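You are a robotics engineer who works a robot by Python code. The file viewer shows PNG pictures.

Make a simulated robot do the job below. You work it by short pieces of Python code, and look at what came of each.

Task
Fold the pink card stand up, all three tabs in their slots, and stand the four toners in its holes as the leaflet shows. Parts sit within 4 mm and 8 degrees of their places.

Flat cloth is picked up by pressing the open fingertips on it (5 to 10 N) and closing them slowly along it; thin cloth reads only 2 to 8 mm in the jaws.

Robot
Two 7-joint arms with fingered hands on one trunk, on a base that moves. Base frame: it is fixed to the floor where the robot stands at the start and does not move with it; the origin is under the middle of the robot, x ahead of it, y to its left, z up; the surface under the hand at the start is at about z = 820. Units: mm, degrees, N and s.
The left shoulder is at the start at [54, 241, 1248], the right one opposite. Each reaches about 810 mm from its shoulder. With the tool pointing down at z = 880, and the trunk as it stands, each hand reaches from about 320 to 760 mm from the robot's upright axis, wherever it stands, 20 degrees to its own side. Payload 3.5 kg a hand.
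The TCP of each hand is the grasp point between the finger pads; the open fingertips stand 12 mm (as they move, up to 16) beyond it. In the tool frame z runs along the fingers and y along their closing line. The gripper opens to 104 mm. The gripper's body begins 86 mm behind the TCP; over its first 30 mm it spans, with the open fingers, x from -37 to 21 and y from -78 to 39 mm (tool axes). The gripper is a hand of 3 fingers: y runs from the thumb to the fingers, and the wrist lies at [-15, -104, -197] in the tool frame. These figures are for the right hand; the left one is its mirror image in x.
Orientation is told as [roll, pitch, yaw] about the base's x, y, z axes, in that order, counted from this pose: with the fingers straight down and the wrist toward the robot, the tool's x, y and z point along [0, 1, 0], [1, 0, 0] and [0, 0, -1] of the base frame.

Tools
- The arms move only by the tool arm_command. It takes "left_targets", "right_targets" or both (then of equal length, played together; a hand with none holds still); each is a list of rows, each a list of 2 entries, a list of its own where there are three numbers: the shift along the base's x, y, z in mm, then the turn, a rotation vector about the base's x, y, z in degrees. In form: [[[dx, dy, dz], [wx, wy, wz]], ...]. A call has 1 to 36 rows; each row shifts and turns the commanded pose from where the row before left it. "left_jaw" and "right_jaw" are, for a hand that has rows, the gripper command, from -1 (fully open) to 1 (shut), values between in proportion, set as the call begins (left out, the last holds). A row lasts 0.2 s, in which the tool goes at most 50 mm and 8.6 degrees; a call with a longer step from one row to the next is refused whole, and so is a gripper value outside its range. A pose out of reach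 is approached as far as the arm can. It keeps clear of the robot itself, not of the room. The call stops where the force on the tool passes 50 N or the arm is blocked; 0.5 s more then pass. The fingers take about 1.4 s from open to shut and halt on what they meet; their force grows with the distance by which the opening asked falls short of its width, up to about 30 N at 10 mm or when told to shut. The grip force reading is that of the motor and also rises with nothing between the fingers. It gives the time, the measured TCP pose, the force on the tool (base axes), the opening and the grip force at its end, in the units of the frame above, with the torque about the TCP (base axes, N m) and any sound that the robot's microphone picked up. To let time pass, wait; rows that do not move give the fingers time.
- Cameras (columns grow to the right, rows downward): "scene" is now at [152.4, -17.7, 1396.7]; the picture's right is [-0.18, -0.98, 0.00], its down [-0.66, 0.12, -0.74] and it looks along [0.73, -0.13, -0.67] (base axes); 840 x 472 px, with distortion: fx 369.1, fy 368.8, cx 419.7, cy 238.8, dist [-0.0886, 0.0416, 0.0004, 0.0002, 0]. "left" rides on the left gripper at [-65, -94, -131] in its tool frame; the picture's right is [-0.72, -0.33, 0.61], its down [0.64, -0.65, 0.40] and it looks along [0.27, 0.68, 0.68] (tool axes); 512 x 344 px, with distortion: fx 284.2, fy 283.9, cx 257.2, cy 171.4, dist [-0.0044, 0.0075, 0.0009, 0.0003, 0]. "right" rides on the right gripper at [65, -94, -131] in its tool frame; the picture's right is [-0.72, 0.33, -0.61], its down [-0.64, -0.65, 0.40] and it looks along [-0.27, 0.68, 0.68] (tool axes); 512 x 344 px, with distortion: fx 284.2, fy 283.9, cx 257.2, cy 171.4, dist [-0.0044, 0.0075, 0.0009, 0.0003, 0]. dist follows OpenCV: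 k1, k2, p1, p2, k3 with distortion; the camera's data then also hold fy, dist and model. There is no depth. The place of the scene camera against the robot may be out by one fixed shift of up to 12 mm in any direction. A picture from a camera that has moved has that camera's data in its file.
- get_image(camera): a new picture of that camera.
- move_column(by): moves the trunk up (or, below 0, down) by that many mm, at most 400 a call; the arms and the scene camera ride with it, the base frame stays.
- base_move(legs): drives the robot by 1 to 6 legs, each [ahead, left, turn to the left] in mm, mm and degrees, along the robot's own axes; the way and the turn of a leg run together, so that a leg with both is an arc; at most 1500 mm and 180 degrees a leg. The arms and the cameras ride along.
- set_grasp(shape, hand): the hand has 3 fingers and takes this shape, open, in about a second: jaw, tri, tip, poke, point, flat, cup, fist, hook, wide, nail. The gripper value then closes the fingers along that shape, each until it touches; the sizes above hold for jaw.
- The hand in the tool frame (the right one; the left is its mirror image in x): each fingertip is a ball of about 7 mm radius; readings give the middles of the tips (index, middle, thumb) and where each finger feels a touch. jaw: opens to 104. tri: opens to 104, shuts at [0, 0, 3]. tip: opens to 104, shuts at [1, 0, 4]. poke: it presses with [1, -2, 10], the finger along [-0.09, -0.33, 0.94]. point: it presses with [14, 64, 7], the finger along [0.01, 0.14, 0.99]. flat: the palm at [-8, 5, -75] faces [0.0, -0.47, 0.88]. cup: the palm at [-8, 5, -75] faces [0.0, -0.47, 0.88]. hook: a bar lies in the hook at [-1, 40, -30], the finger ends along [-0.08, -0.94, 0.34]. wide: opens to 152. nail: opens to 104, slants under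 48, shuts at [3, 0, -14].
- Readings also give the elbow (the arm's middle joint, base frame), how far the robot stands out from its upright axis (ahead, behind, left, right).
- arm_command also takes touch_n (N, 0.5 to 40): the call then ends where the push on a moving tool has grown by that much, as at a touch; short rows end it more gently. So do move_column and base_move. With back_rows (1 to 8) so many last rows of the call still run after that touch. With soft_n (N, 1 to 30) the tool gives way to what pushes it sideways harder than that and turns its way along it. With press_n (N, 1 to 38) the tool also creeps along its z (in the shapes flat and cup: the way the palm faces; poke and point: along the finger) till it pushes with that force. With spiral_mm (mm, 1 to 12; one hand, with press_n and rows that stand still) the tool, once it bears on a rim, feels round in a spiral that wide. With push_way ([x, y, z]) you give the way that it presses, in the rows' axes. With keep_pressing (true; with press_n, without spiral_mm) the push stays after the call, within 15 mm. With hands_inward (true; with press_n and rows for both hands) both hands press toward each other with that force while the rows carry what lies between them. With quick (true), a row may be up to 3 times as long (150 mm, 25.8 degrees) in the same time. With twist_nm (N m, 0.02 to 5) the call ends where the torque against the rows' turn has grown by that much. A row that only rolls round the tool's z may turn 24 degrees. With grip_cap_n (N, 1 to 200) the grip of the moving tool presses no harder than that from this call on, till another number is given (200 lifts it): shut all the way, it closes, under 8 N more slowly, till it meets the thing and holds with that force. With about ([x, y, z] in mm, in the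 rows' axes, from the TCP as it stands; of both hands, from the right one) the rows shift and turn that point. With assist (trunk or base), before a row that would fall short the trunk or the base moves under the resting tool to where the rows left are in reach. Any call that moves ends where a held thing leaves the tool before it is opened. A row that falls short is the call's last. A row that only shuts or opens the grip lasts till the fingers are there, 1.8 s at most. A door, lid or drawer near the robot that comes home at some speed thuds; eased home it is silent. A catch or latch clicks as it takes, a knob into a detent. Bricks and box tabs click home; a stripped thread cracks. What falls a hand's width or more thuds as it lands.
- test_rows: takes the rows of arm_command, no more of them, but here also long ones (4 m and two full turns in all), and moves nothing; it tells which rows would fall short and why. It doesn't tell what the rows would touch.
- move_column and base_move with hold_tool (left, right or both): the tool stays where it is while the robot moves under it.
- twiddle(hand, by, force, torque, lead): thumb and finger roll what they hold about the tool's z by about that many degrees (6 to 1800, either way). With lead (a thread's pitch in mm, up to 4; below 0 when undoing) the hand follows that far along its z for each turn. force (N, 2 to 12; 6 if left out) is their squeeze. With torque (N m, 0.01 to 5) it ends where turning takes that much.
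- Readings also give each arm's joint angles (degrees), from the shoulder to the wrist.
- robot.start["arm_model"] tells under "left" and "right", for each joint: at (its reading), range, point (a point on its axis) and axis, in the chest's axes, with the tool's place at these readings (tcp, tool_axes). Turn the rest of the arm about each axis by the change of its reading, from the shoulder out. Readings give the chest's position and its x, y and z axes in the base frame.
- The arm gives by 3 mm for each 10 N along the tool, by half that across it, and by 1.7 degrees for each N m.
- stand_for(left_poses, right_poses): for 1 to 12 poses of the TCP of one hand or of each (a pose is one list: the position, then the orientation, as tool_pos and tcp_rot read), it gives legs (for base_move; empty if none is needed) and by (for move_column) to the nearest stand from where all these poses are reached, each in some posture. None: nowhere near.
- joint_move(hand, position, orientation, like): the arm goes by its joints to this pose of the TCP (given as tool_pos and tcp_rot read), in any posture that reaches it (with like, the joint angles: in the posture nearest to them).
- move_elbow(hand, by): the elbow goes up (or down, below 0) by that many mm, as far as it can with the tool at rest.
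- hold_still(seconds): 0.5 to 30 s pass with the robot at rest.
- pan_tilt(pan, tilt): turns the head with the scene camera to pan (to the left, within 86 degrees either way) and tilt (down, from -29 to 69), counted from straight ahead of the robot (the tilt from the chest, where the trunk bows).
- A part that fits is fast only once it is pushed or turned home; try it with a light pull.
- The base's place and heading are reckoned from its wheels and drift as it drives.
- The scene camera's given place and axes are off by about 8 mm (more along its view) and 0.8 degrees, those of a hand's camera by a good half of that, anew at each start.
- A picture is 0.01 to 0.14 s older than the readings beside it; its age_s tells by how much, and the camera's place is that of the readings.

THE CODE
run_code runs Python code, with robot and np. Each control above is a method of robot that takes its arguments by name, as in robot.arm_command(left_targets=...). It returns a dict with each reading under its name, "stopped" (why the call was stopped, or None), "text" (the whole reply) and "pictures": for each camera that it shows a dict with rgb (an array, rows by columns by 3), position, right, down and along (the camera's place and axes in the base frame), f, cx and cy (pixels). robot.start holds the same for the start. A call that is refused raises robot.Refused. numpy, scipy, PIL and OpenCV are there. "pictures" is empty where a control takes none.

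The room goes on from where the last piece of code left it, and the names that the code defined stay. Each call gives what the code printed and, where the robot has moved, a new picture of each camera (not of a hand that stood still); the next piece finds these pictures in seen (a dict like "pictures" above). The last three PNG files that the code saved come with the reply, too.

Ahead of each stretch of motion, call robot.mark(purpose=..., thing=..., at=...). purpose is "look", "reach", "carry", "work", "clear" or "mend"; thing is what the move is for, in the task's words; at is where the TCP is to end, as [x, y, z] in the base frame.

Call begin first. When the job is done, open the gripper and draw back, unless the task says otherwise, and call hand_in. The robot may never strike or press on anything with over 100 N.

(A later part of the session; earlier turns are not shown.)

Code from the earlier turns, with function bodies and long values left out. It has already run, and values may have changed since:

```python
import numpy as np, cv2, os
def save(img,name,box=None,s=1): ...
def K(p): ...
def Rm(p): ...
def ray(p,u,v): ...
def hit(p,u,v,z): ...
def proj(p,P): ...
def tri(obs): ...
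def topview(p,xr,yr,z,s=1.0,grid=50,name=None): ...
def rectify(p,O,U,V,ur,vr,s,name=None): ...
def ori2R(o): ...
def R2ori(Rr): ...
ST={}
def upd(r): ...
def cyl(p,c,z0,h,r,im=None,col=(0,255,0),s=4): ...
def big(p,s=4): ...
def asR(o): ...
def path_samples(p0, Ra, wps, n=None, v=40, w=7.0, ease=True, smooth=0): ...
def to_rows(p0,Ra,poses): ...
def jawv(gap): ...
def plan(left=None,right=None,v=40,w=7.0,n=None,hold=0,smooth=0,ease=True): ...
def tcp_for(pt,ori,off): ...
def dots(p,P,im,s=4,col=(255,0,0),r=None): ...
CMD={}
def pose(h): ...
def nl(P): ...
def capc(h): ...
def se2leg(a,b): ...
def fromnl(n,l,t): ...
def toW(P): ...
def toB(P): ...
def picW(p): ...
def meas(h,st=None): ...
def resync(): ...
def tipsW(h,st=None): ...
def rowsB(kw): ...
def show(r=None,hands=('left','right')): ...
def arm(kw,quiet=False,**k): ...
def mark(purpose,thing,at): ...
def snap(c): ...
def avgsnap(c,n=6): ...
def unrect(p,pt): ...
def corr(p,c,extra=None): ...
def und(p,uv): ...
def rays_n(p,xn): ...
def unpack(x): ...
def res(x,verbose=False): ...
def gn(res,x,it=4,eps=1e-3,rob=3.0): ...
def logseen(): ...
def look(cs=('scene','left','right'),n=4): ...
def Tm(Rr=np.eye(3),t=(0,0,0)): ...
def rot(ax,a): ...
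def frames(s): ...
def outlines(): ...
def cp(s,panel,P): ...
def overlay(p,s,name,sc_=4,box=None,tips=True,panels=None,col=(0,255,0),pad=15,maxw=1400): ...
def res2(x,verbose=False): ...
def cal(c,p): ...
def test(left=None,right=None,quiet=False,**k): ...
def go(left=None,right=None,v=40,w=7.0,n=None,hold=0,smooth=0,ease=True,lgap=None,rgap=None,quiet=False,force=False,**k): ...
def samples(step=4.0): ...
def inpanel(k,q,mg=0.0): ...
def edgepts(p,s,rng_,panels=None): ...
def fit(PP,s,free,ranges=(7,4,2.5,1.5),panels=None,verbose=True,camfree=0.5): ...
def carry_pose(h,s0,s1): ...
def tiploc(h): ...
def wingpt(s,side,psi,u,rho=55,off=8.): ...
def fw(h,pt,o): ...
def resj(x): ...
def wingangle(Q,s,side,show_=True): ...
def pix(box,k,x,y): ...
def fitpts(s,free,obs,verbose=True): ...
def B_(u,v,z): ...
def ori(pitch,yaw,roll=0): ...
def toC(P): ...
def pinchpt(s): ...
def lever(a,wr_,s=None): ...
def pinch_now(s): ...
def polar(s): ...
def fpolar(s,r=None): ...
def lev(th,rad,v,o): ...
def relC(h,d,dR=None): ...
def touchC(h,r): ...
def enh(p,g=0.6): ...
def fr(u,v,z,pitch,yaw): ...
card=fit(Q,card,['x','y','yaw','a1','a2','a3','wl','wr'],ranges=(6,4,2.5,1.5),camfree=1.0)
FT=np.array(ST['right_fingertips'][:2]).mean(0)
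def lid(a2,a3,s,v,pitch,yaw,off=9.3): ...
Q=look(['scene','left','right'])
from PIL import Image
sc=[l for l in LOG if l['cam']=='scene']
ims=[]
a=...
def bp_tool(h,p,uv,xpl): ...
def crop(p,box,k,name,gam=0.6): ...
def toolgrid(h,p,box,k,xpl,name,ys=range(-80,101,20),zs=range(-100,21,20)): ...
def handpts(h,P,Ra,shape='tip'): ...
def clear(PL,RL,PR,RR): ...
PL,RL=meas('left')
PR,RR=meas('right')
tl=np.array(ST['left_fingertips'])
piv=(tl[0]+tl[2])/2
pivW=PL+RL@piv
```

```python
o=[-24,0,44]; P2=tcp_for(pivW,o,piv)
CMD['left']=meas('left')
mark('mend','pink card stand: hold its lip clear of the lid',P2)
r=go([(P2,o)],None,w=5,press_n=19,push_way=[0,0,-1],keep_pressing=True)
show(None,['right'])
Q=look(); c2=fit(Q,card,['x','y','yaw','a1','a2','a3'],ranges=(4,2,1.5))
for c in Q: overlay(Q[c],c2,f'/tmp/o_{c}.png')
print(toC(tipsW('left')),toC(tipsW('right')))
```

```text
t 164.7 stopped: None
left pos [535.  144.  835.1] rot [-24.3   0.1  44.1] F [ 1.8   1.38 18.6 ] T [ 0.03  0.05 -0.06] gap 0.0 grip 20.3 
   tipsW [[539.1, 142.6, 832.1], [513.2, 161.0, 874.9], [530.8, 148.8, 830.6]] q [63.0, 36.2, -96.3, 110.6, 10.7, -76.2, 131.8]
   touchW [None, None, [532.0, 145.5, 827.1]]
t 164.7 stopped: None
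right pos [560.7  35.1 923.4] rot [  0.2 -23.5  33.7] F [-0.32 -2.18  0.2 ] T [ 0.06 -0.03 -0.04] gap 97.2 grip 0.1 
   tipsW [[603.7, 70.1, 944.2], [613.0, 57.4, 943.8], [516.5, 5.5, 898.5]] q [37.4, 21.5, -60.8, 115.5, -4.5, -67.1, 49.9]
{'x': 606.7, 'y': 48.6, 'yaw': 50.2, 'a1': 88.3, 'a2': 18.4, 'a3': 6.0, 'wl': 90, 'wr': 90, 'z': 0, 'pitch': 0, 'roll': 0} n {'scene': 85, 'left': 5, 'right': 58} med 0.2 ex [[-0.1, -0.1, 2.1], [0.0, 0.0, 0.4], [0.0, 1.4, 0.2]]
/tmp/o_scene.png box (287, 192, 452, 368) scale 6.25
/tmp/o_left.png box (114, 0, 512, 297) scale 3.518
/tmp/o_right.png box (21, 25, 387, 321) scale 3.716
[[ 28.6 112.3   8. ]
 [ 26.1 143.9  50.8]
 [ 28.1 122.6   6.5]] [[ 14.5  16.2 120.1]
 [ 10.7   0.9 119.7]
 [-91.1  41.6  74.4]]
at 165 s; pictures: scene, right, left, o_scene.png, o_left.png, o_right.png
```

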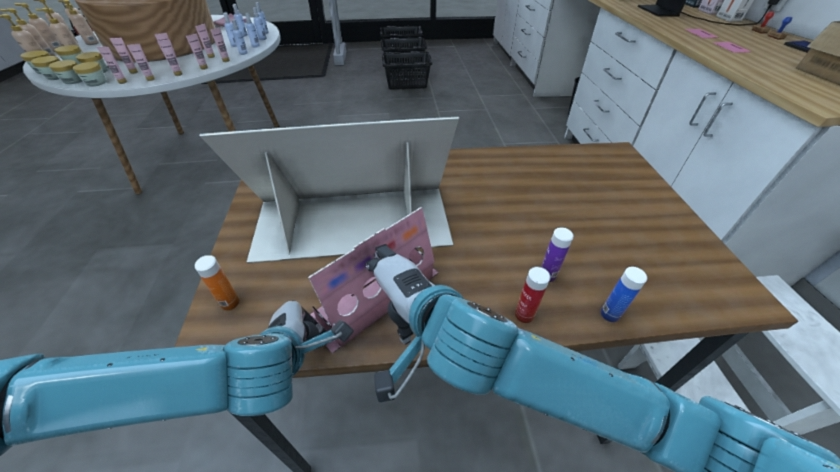

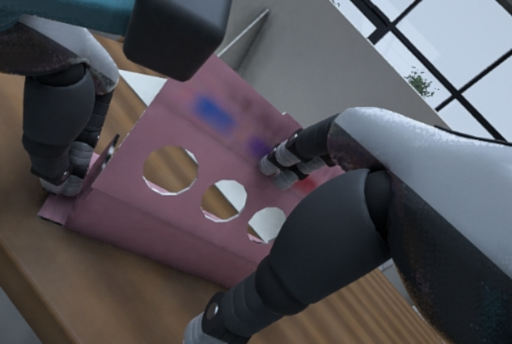

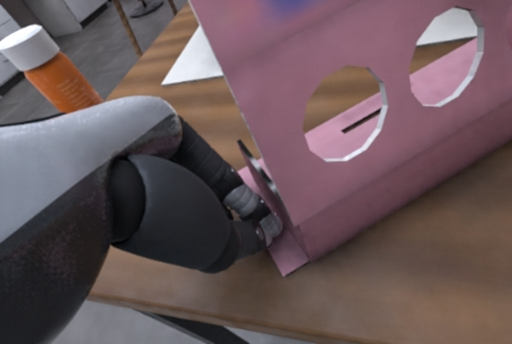

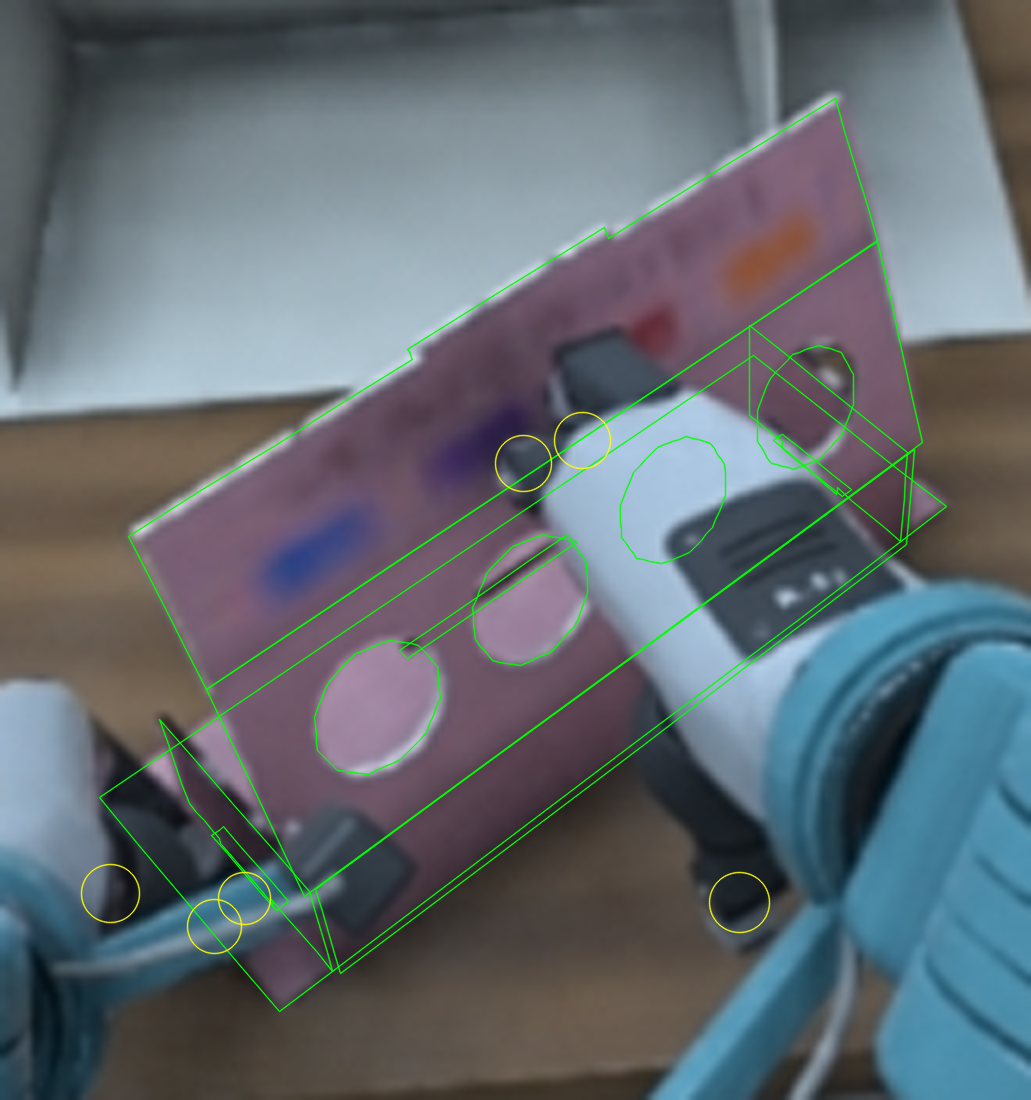

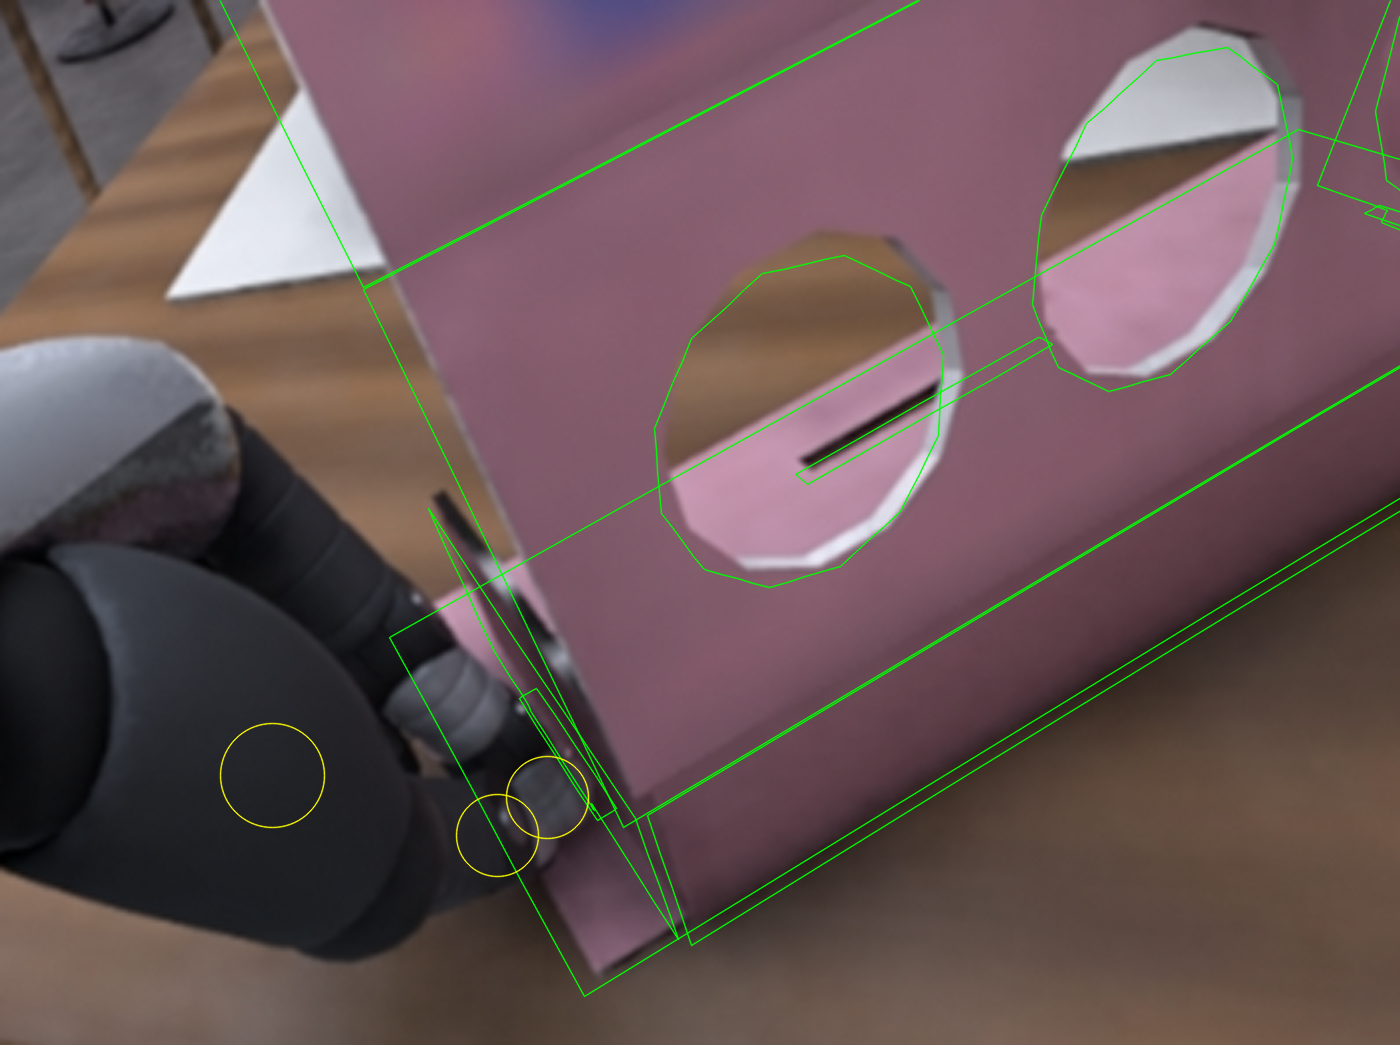

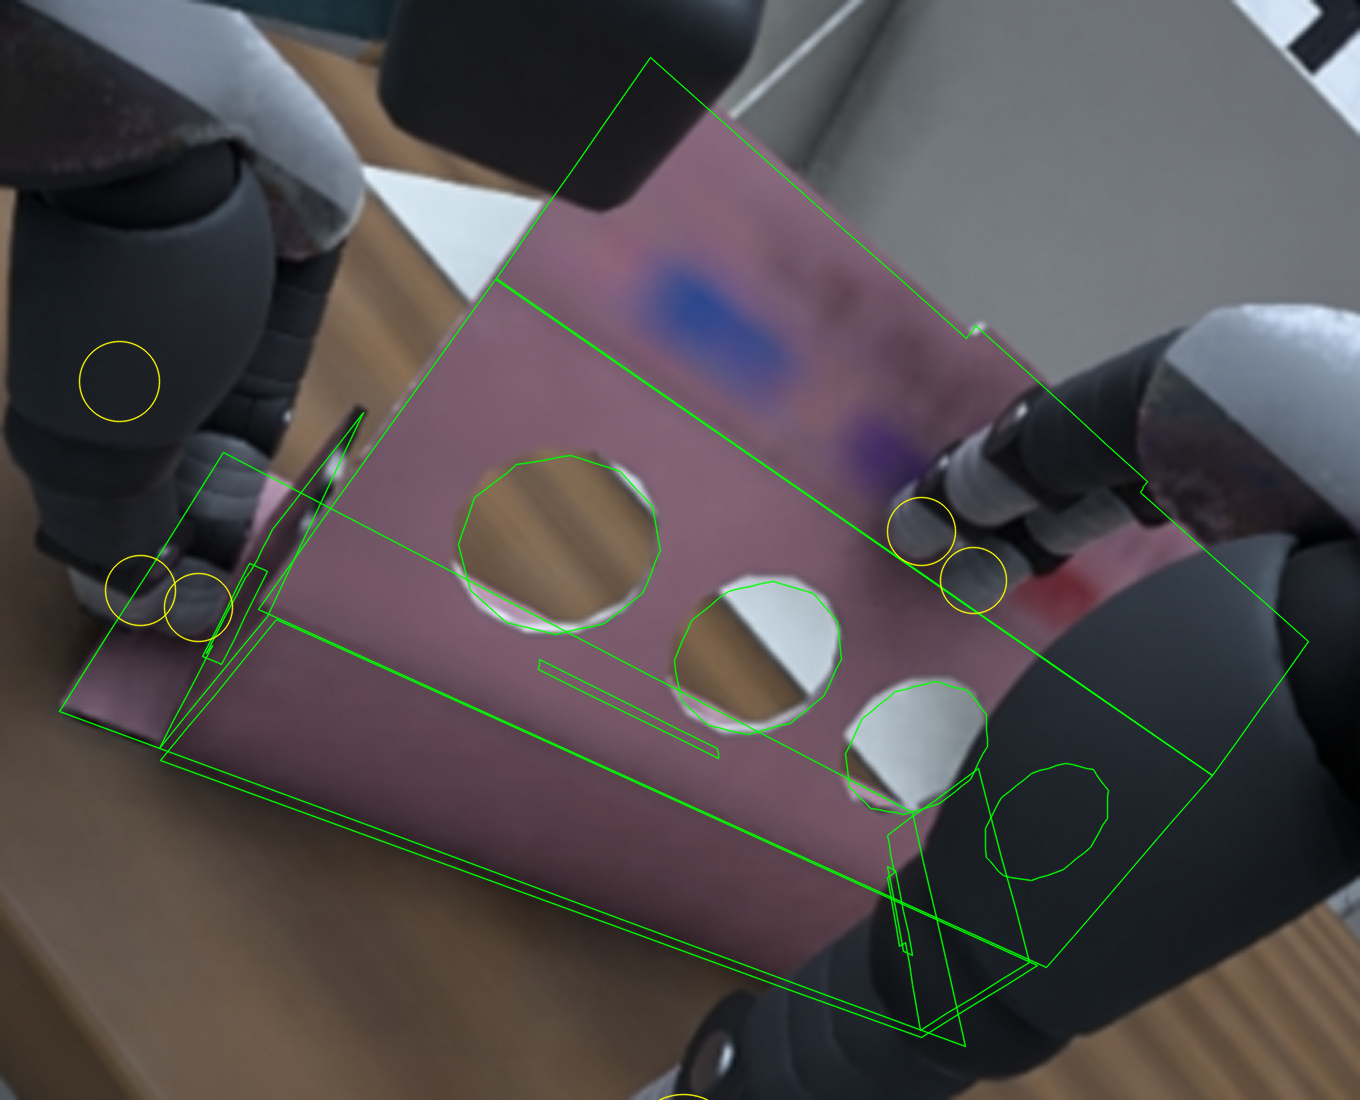

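```python
card.update(x=606.8,y=48.6,yaw=50.1,a1=88.6)
resync_r=meas('right'); CMD['right']=resync_r
w=[lid(11,0,22,-4,-23,-8),lid(9,0,39,-15,-23,0),lid(22,8,37,-15,-21,0),lid(36,9,33,-15,-18,0),lid(50,9,31,-15,-14,0)]
mark('work','pink card stand: fold the top down',w[-1][0])
r=go(None,w,v=12,w=5,smooth=1)
show(None,['left'])
Q=look(); c2=fit(Q,dict(card,a2=50,a3=8),['x','y','yaw','a1','a2','a3'],ranges=(6,4,2,1.5))
for c in Q: overlay(Q[c],c2,f'/tmp/o_{c}.png')
print(toC(tipsW('left')),toC(tipsW('right')))
```

```text
t 168.2 stopped: None
right pos [627.5  55.4 929.2] rot [ -0.1 -13.8  50.5] F [-1.1   0.11  1.6 ] T [ 0.09 -0.12  0.03] gap 97.2 grip 0.0 
   tipsW [[659.2, 103.4, 940.6], [672.8, 93.9, 939.9], [591.6, 11.6, 913.6]] q [57.0, 21.8, -63.4, 94.3, 33.5, -53.6, 26.8]
   touchW [None, [673.7, 98.8, 932.4], None]
t 168.2 stopped: None
left pos [534.6 143.8 834.9] rot [-24.3   0.1  44.1] F [ 1.46  1.24 18.6 ] T [0.03 0.07 0.  ] gap 0.0 grip 19.6 
   tipsW [[538.6, 142.5, 831.9], [512.8, 160.8, 874.7], [530.9, 147.3, 832.1]] q [62.9, 36.2, -96.4, 110.6, 10.7, -76.3, 131.8]
{'x': 607.9, 'y': 49.1, 'yaw': 50.2, 'a1': 86.8, 'a2': 53.0, 'a3': 1.0, 'wl': 90, 'wr': 90, 'z': 0, 'pitch': 0, 'roll': 0} n {'scene': 143, 'left': 35, 'right': 158} med 0.22 ex [[0.1, 0.1, 0.4], [1.9, 0.1, -0.0], [-0.3, -0.2, 0.8]]
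/tmp/o_scene.png box (279, 193, 452, 367) scale 6.322
/tmp/o_left.png box (149, 0, 512, 294) scale 3.741
/tmp/o_right.png box (0, 33, 367, 344) scale 3.537
[[ 28.3 112.5   7.8]
 [ 25.8 144.1  50.6]
 [ 27.1 121.5   8. ]] [[ 75.7  -5.  116.5]
 [ 77.1 -21.5 115.8]
 [-38.1 -12.   89.5]]
at 169 s; pictures: scene, right, o_scene.png, o_left.png, o_right.png
```

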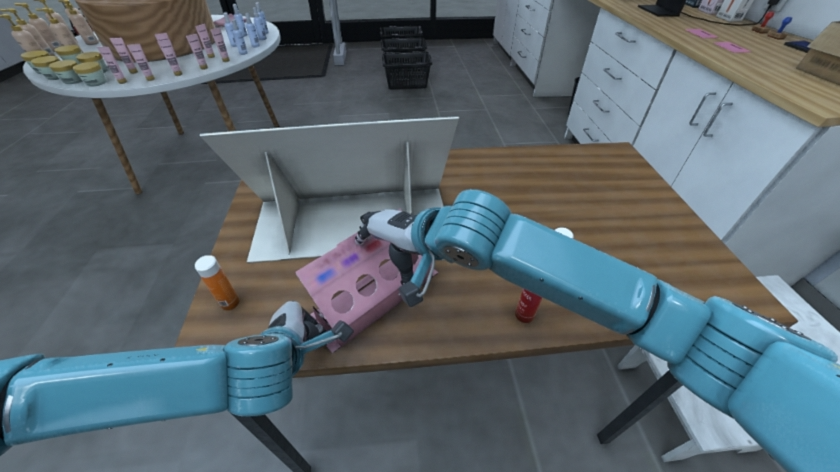

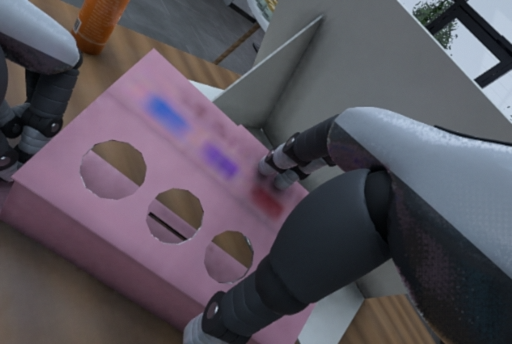

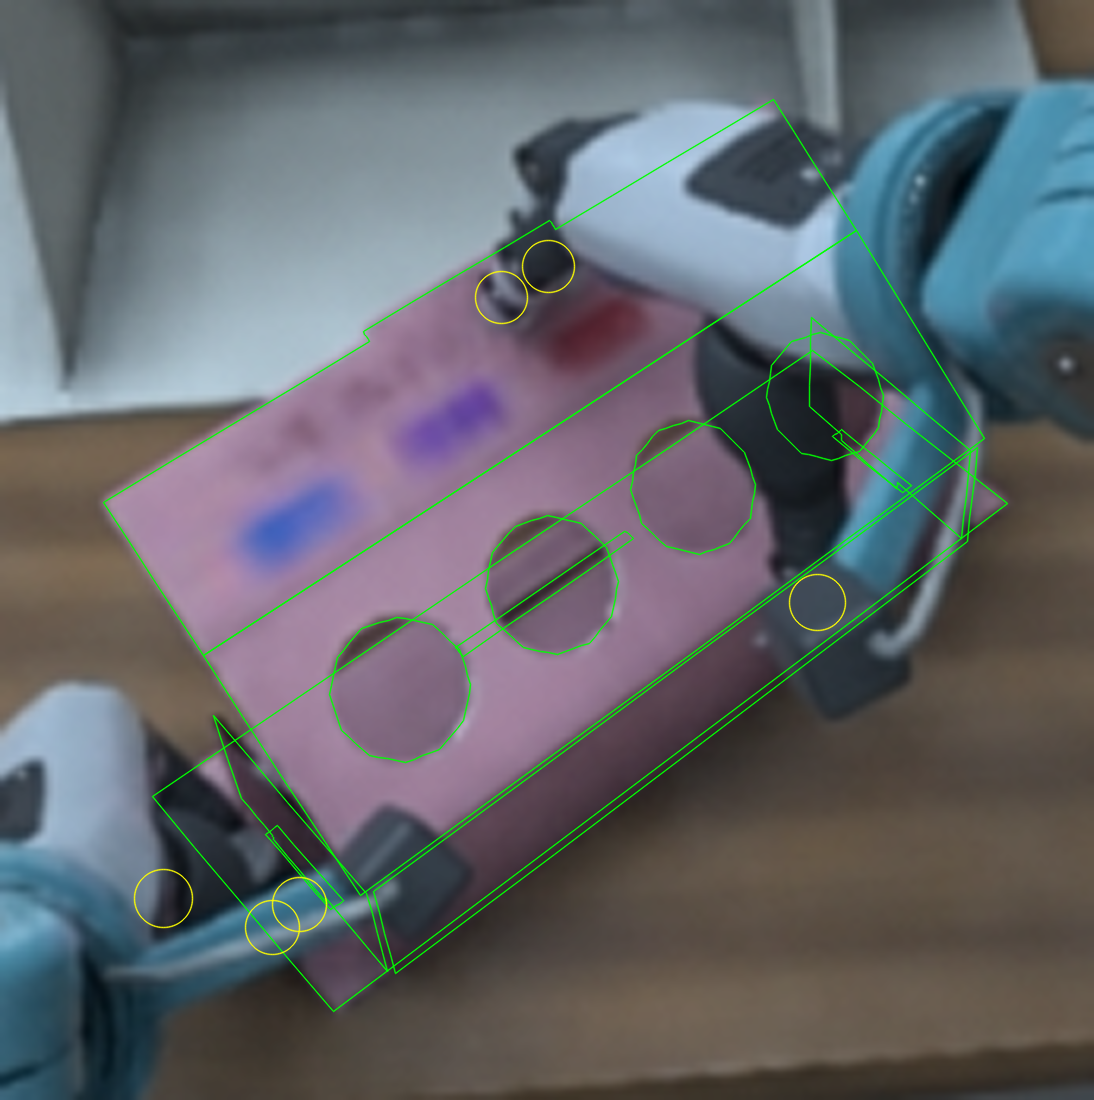

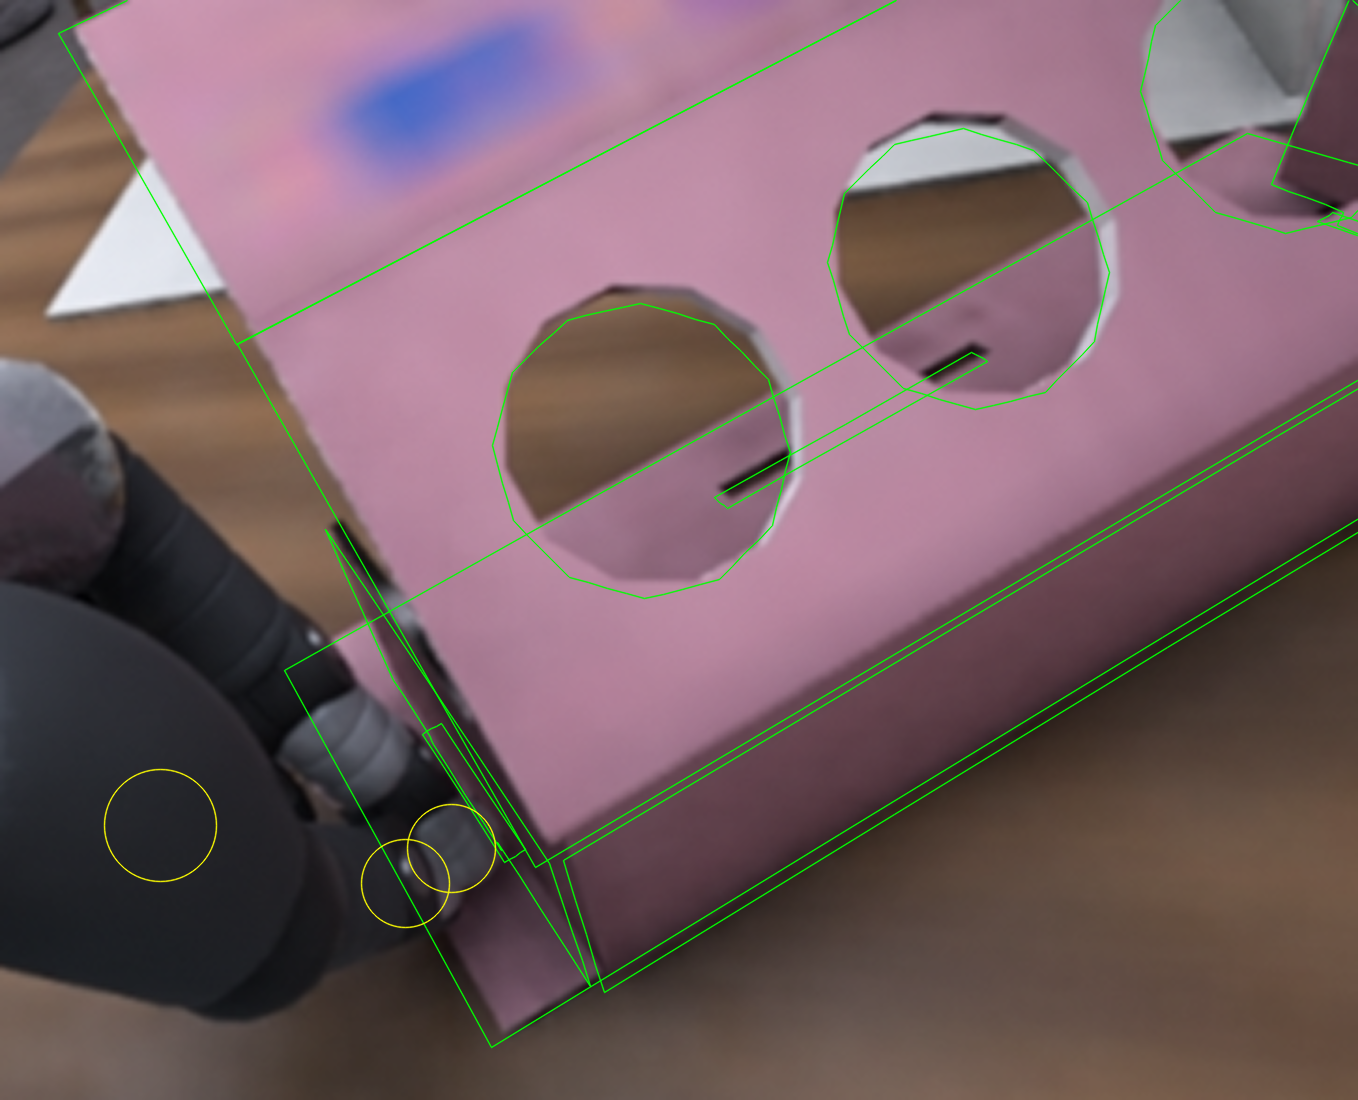

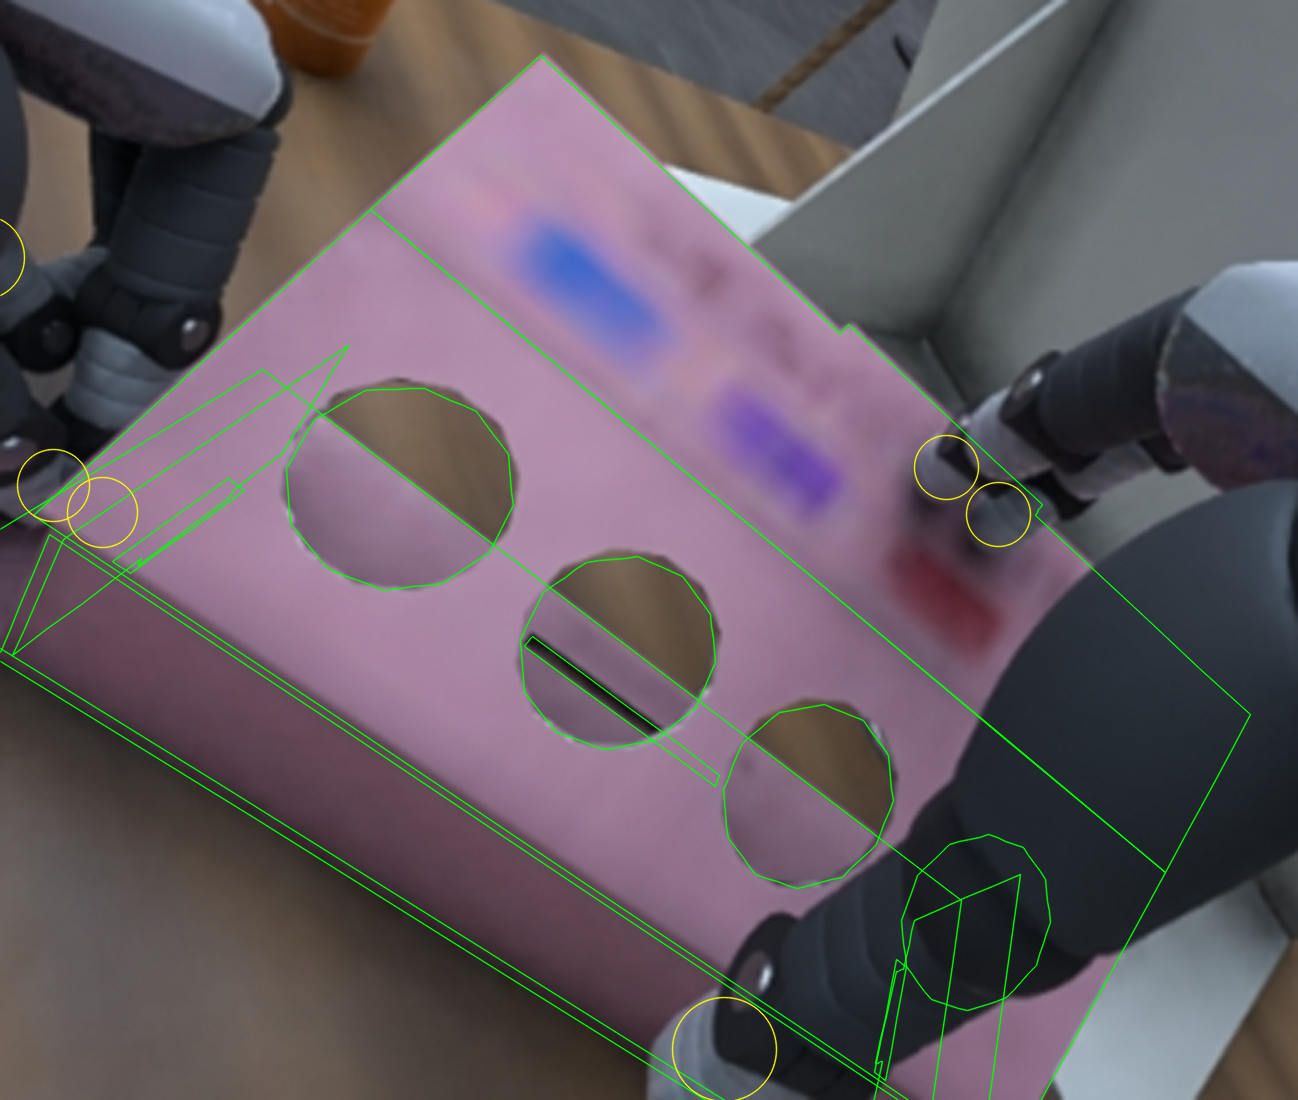

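```python
print(ST['right_elbow'] if 'right_elbow' in ST else None)
card.update(x=607.3,y=48.8,a1=88.5)
w=[lid(66,4,31,-15,-11,0),lid(79,4,30,-15,-7,0),lid(91,5,30,-15,-3,0),lid(91,20,30,-15,0,0),lid(91,35,29,-15,4,0),lid(91,50,28,-15,7,0)]
mark('work','pink card stand: top down, then front wall down',w[-1][0])
r=go(None,w,v=10,w=5,smooth=1)
show(None,['left'])
Q=look(); c2=fit(Q,dict(card,a2=91,a3=50),['x','y','yaw','a1','a2','a3'],ranges=(6,4,2,1.5))
for c in Q: overlay(Q[c],c2,f'/tmp/o_{c}.png')
print(toC(tipsW('left')),toC(tipsW('right')))
```

```text
[1094.5, 426.7, 1061.8]
t 171.1 stopped: None
right pos [643.4  72.8 870.8] rot [-0.2  5.8 50.6] F [1.57 0.2  8.8 ] T [ 0.46 -0.46  0.03] gap 97.4 grip 0.0 
   tipsW [[675.1, 121.9, 862.3], [689.8, 113.2, 861.6], [606.3, 27.5, 875.1]] q [65.0, 5.8, -67.4, 63.3, 47.1, -60.8, 13.7]
   touchW [[673.9, 119.4, 857.0], [691.6, 115.0, 854.4], None]
t 171.1 stopped: None
left pos [534.5 143.8 834.9] rot [-24.3   0.1  44.1] F [ 0.79  2.49 18.7 ] T [0.02 0.06 0.  ] gap 0.0 grip 19.5 
   tipsW [[538.5, 142.4, 831.9], [512.6, 160.8, 874.7], [530.8, 147.2, 832.1]] q [62.9, 36.2, -96.4, 110.6, 10.6, -76.2, 131.8]
{'x': 608.8, 'y': 49.3, 'yaw': 50.6, 'a1': 87.9, 'a2': 92.8, 'a3': 50.0, 'wl': 90, 'wr': 90, 'z': 0, 'pitch': 0, 'roll': 0} n {'scene': 124, 'left': 32, 'right': 36} med 0.13 ex [[0.0, -0.0, 0.8], [1.1, -0.1, 0.3], [-0.2, 0.8, 0.4]]
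/tmp/o_scene.png box (287, 225, 452, 367) scale 7.746
/tmp/o_left.png box (210, 0, 512, 293) scale 3.754
/tmp/o_right.png box (0, 52, 370, 344) scale 3.767
[[ 27.7 112.8   7.8]
 [ 25.2 144.4  50.6]
 [ 26.4 121.8   8. ]] [[ 99.5  -5.1  38.2]
 [102.3 -22.   37.5]
 [-17.  -12.9  51. ]]
at 172 s; pictures: scene, right, o_scene.png, o_left.png, o_right.png
```

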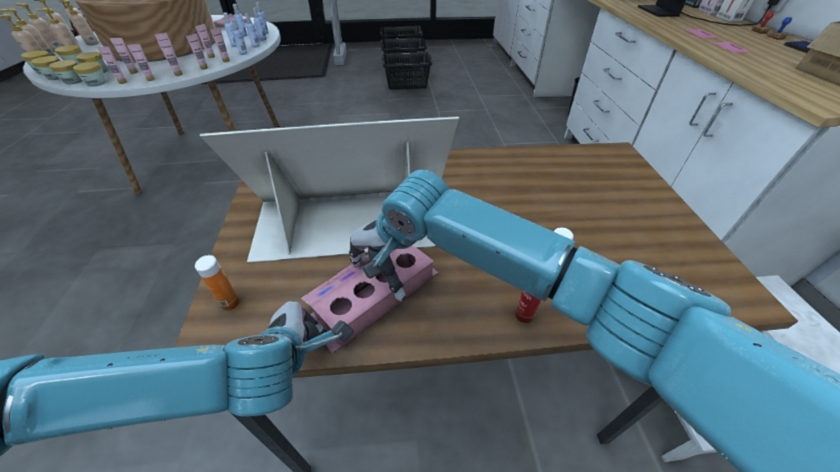

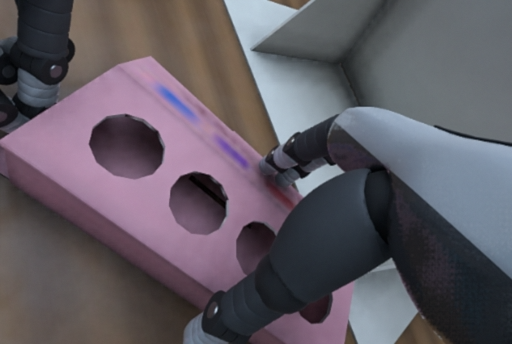

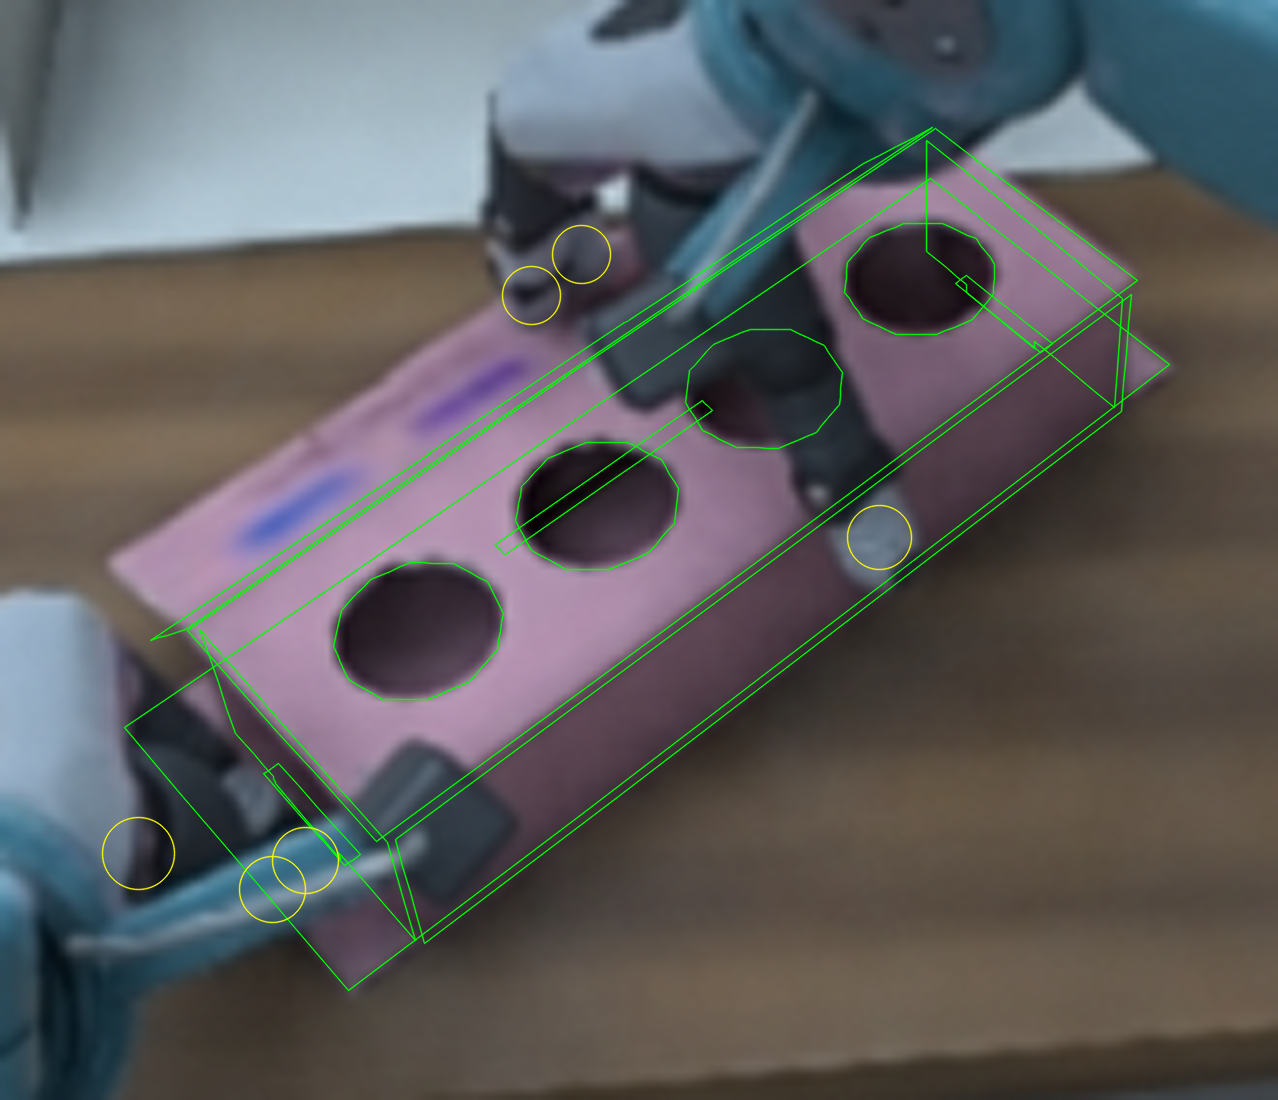

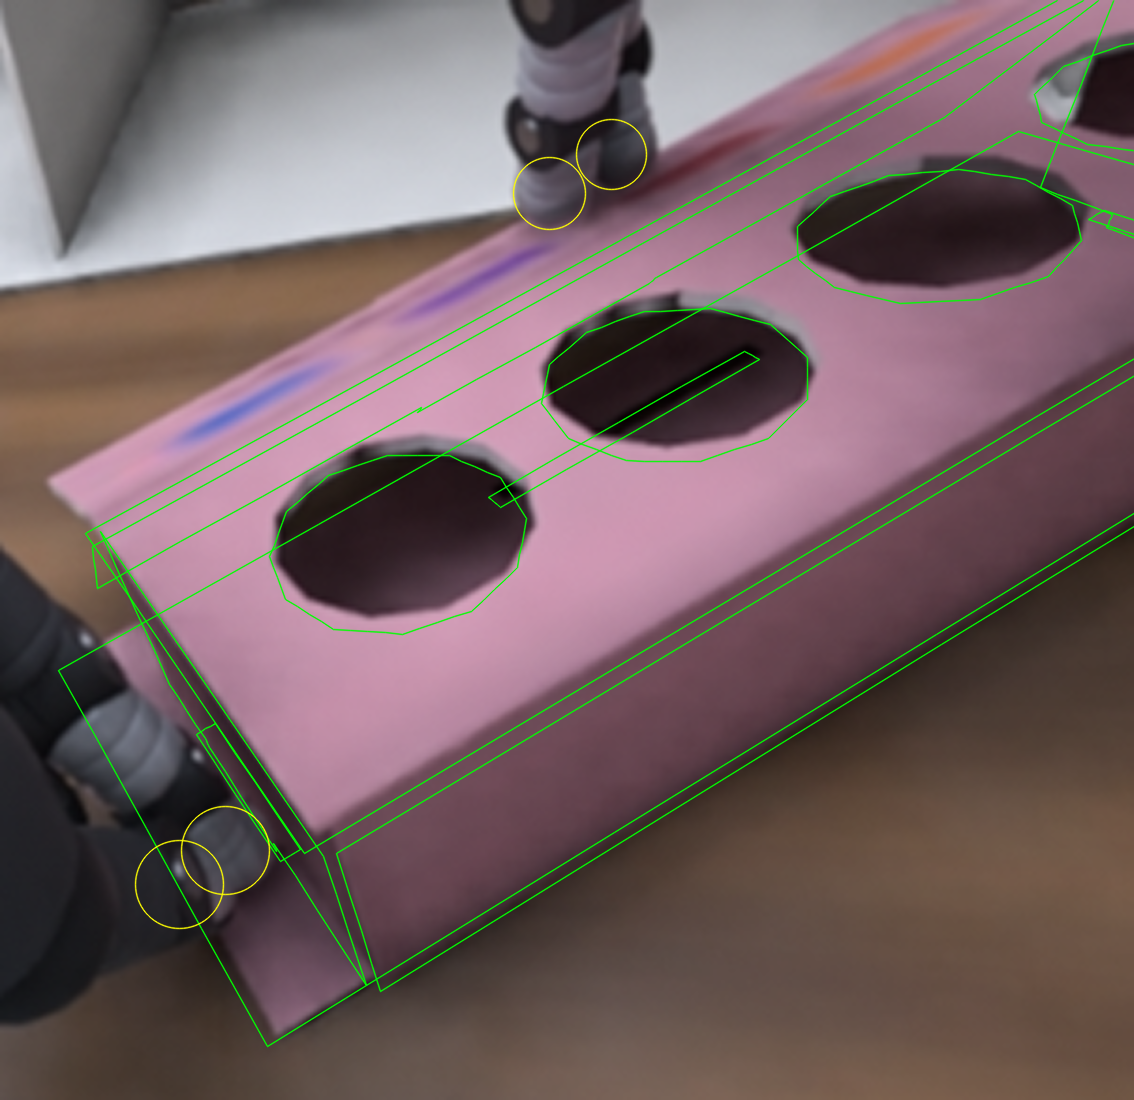

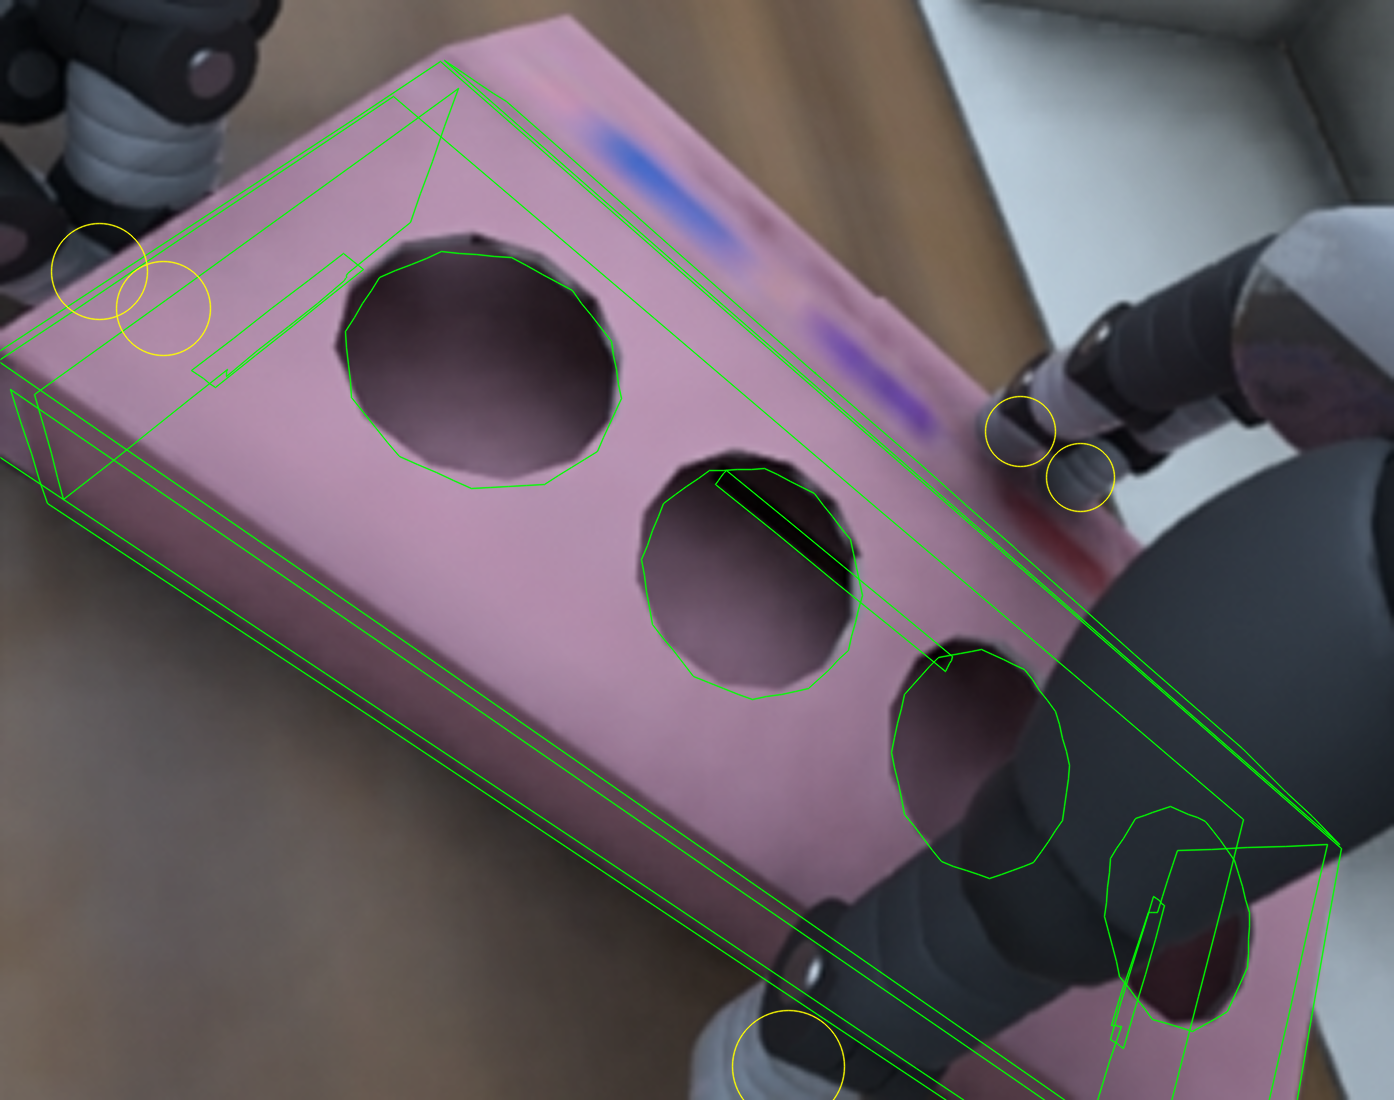

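```python
print('planned',w[-1][0].round(1),w[-1][1],'meas',meas('right')[0].round(1),'CMD',CMD['right'][0].round(1))
print(r['text'])
print(ST['right_fingertips'])
c2=fit(Q,dict(c2,a3=28),['x','y','yaw','a1','a2','a3'],ranges=(6,4,2,1.5))
for c in ('scene','right'): overlay(Q[c],c2,f'/tmp/o_{c}.png')
```

```text
planned [641.4  70.1 864.1] [0, 7, 50.1] meas [643.4  72.8 870.8] CMD [643.4  72.8 870.8]
time_s: 171.1
left_tool_pos: [1092.4, -50.3, 834.9]
left_tcp_rot: [-24.3, 0.1, -124.9]
left_force: [-0.3, -2.6, 18.7]
left_still pressing with: 19
left_ft_torque: [-0.01, -0.06, 0.0]
left_finger_gap: 0.0
left_grasp_force: 19.5
left_shape: tip
left_fingertips: [[-2.2, 2.0, 4.3], [8.6, -3.9, -47.5], [5.7, -0.2, 0.5]]
left_touch: [-, -, [5.4, -0.7, 6.6]]
left_joint angles: [62.9, 36.2, -96.4, 110.6, 10.6, -76.2, 131.8]
left_elbow: [1393.6, -231.9, 1089.3]
right_tool_pos: [971.9, -1.4, 870.8]
right_tcp_rot: [-0.2, 5.8, -118.4]
right_force: [-1.5, -0.5, 8.8]
right_ft_torque: [-0.54, 0.36, 0.03]
right_finger_gap: 97.4
right_grasp_force: 0.0
right_shape: jaw
right_fingertips: [[6.7, 58.6, 2.6], [-10.2, 61.3, 3.1], [-0.1, -58.7, 1.6]]
right_touch: [[6.0, 56.5, 8.1], [-10.4, 64.5, 10.0], -]
right_joint angles: [65.0, 5.8, -67.4, 63.3, 47.1, -60.8, 13.7]
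right_elbow: [1100.7, 338.6, 1087.6]
right joints allow a turn about the tool's z of: [80.0, -40.0]
trunk travel left (down, up): [-329.0, 425.0]
robot x, y, heading: [1492.6, 238.1, -157.5]
stands out: [647.0, 240.0, 457.0, 320.0]
chest position: [1458.9, 223.5, 1235.5]
chest axes: [[-0.9181, -0.3825, -0.1034], [0.3846, -0.9231, 0.0001], [-0.0955, -0.0396, 0.9946]]
head pan, tilt: [-5.0, 45.0]
[[6.7, 58.6, 2.6], [-10.2, 61.3, 3.1], [-0.1, -58.7, 1.6]]
{'x': 610.3, 'y': 51.9, 'yaw': 50.6, 'a1': 84.1, 'a2': 97.3, 'a3': 22.4, 'wl': 90, 'wr': 90, 'z': 0, 'pitch': 0, 'roll': 0} n {'scene': 158, 'left': 25, 'right': 77} med 0.13 ex [[0.0, -0.3, 2.0], [0.1, 0.0, 1.2], [-0.1, 0.6, 0.9]]
/tmp/o_scene.png box (285, 222, 451, 366) scale 7.639
/tmp/o_right.png box (0, 41, 371, 344) scale 3.63
at 172 s; pictures: o_scene.png, o_right.png
```

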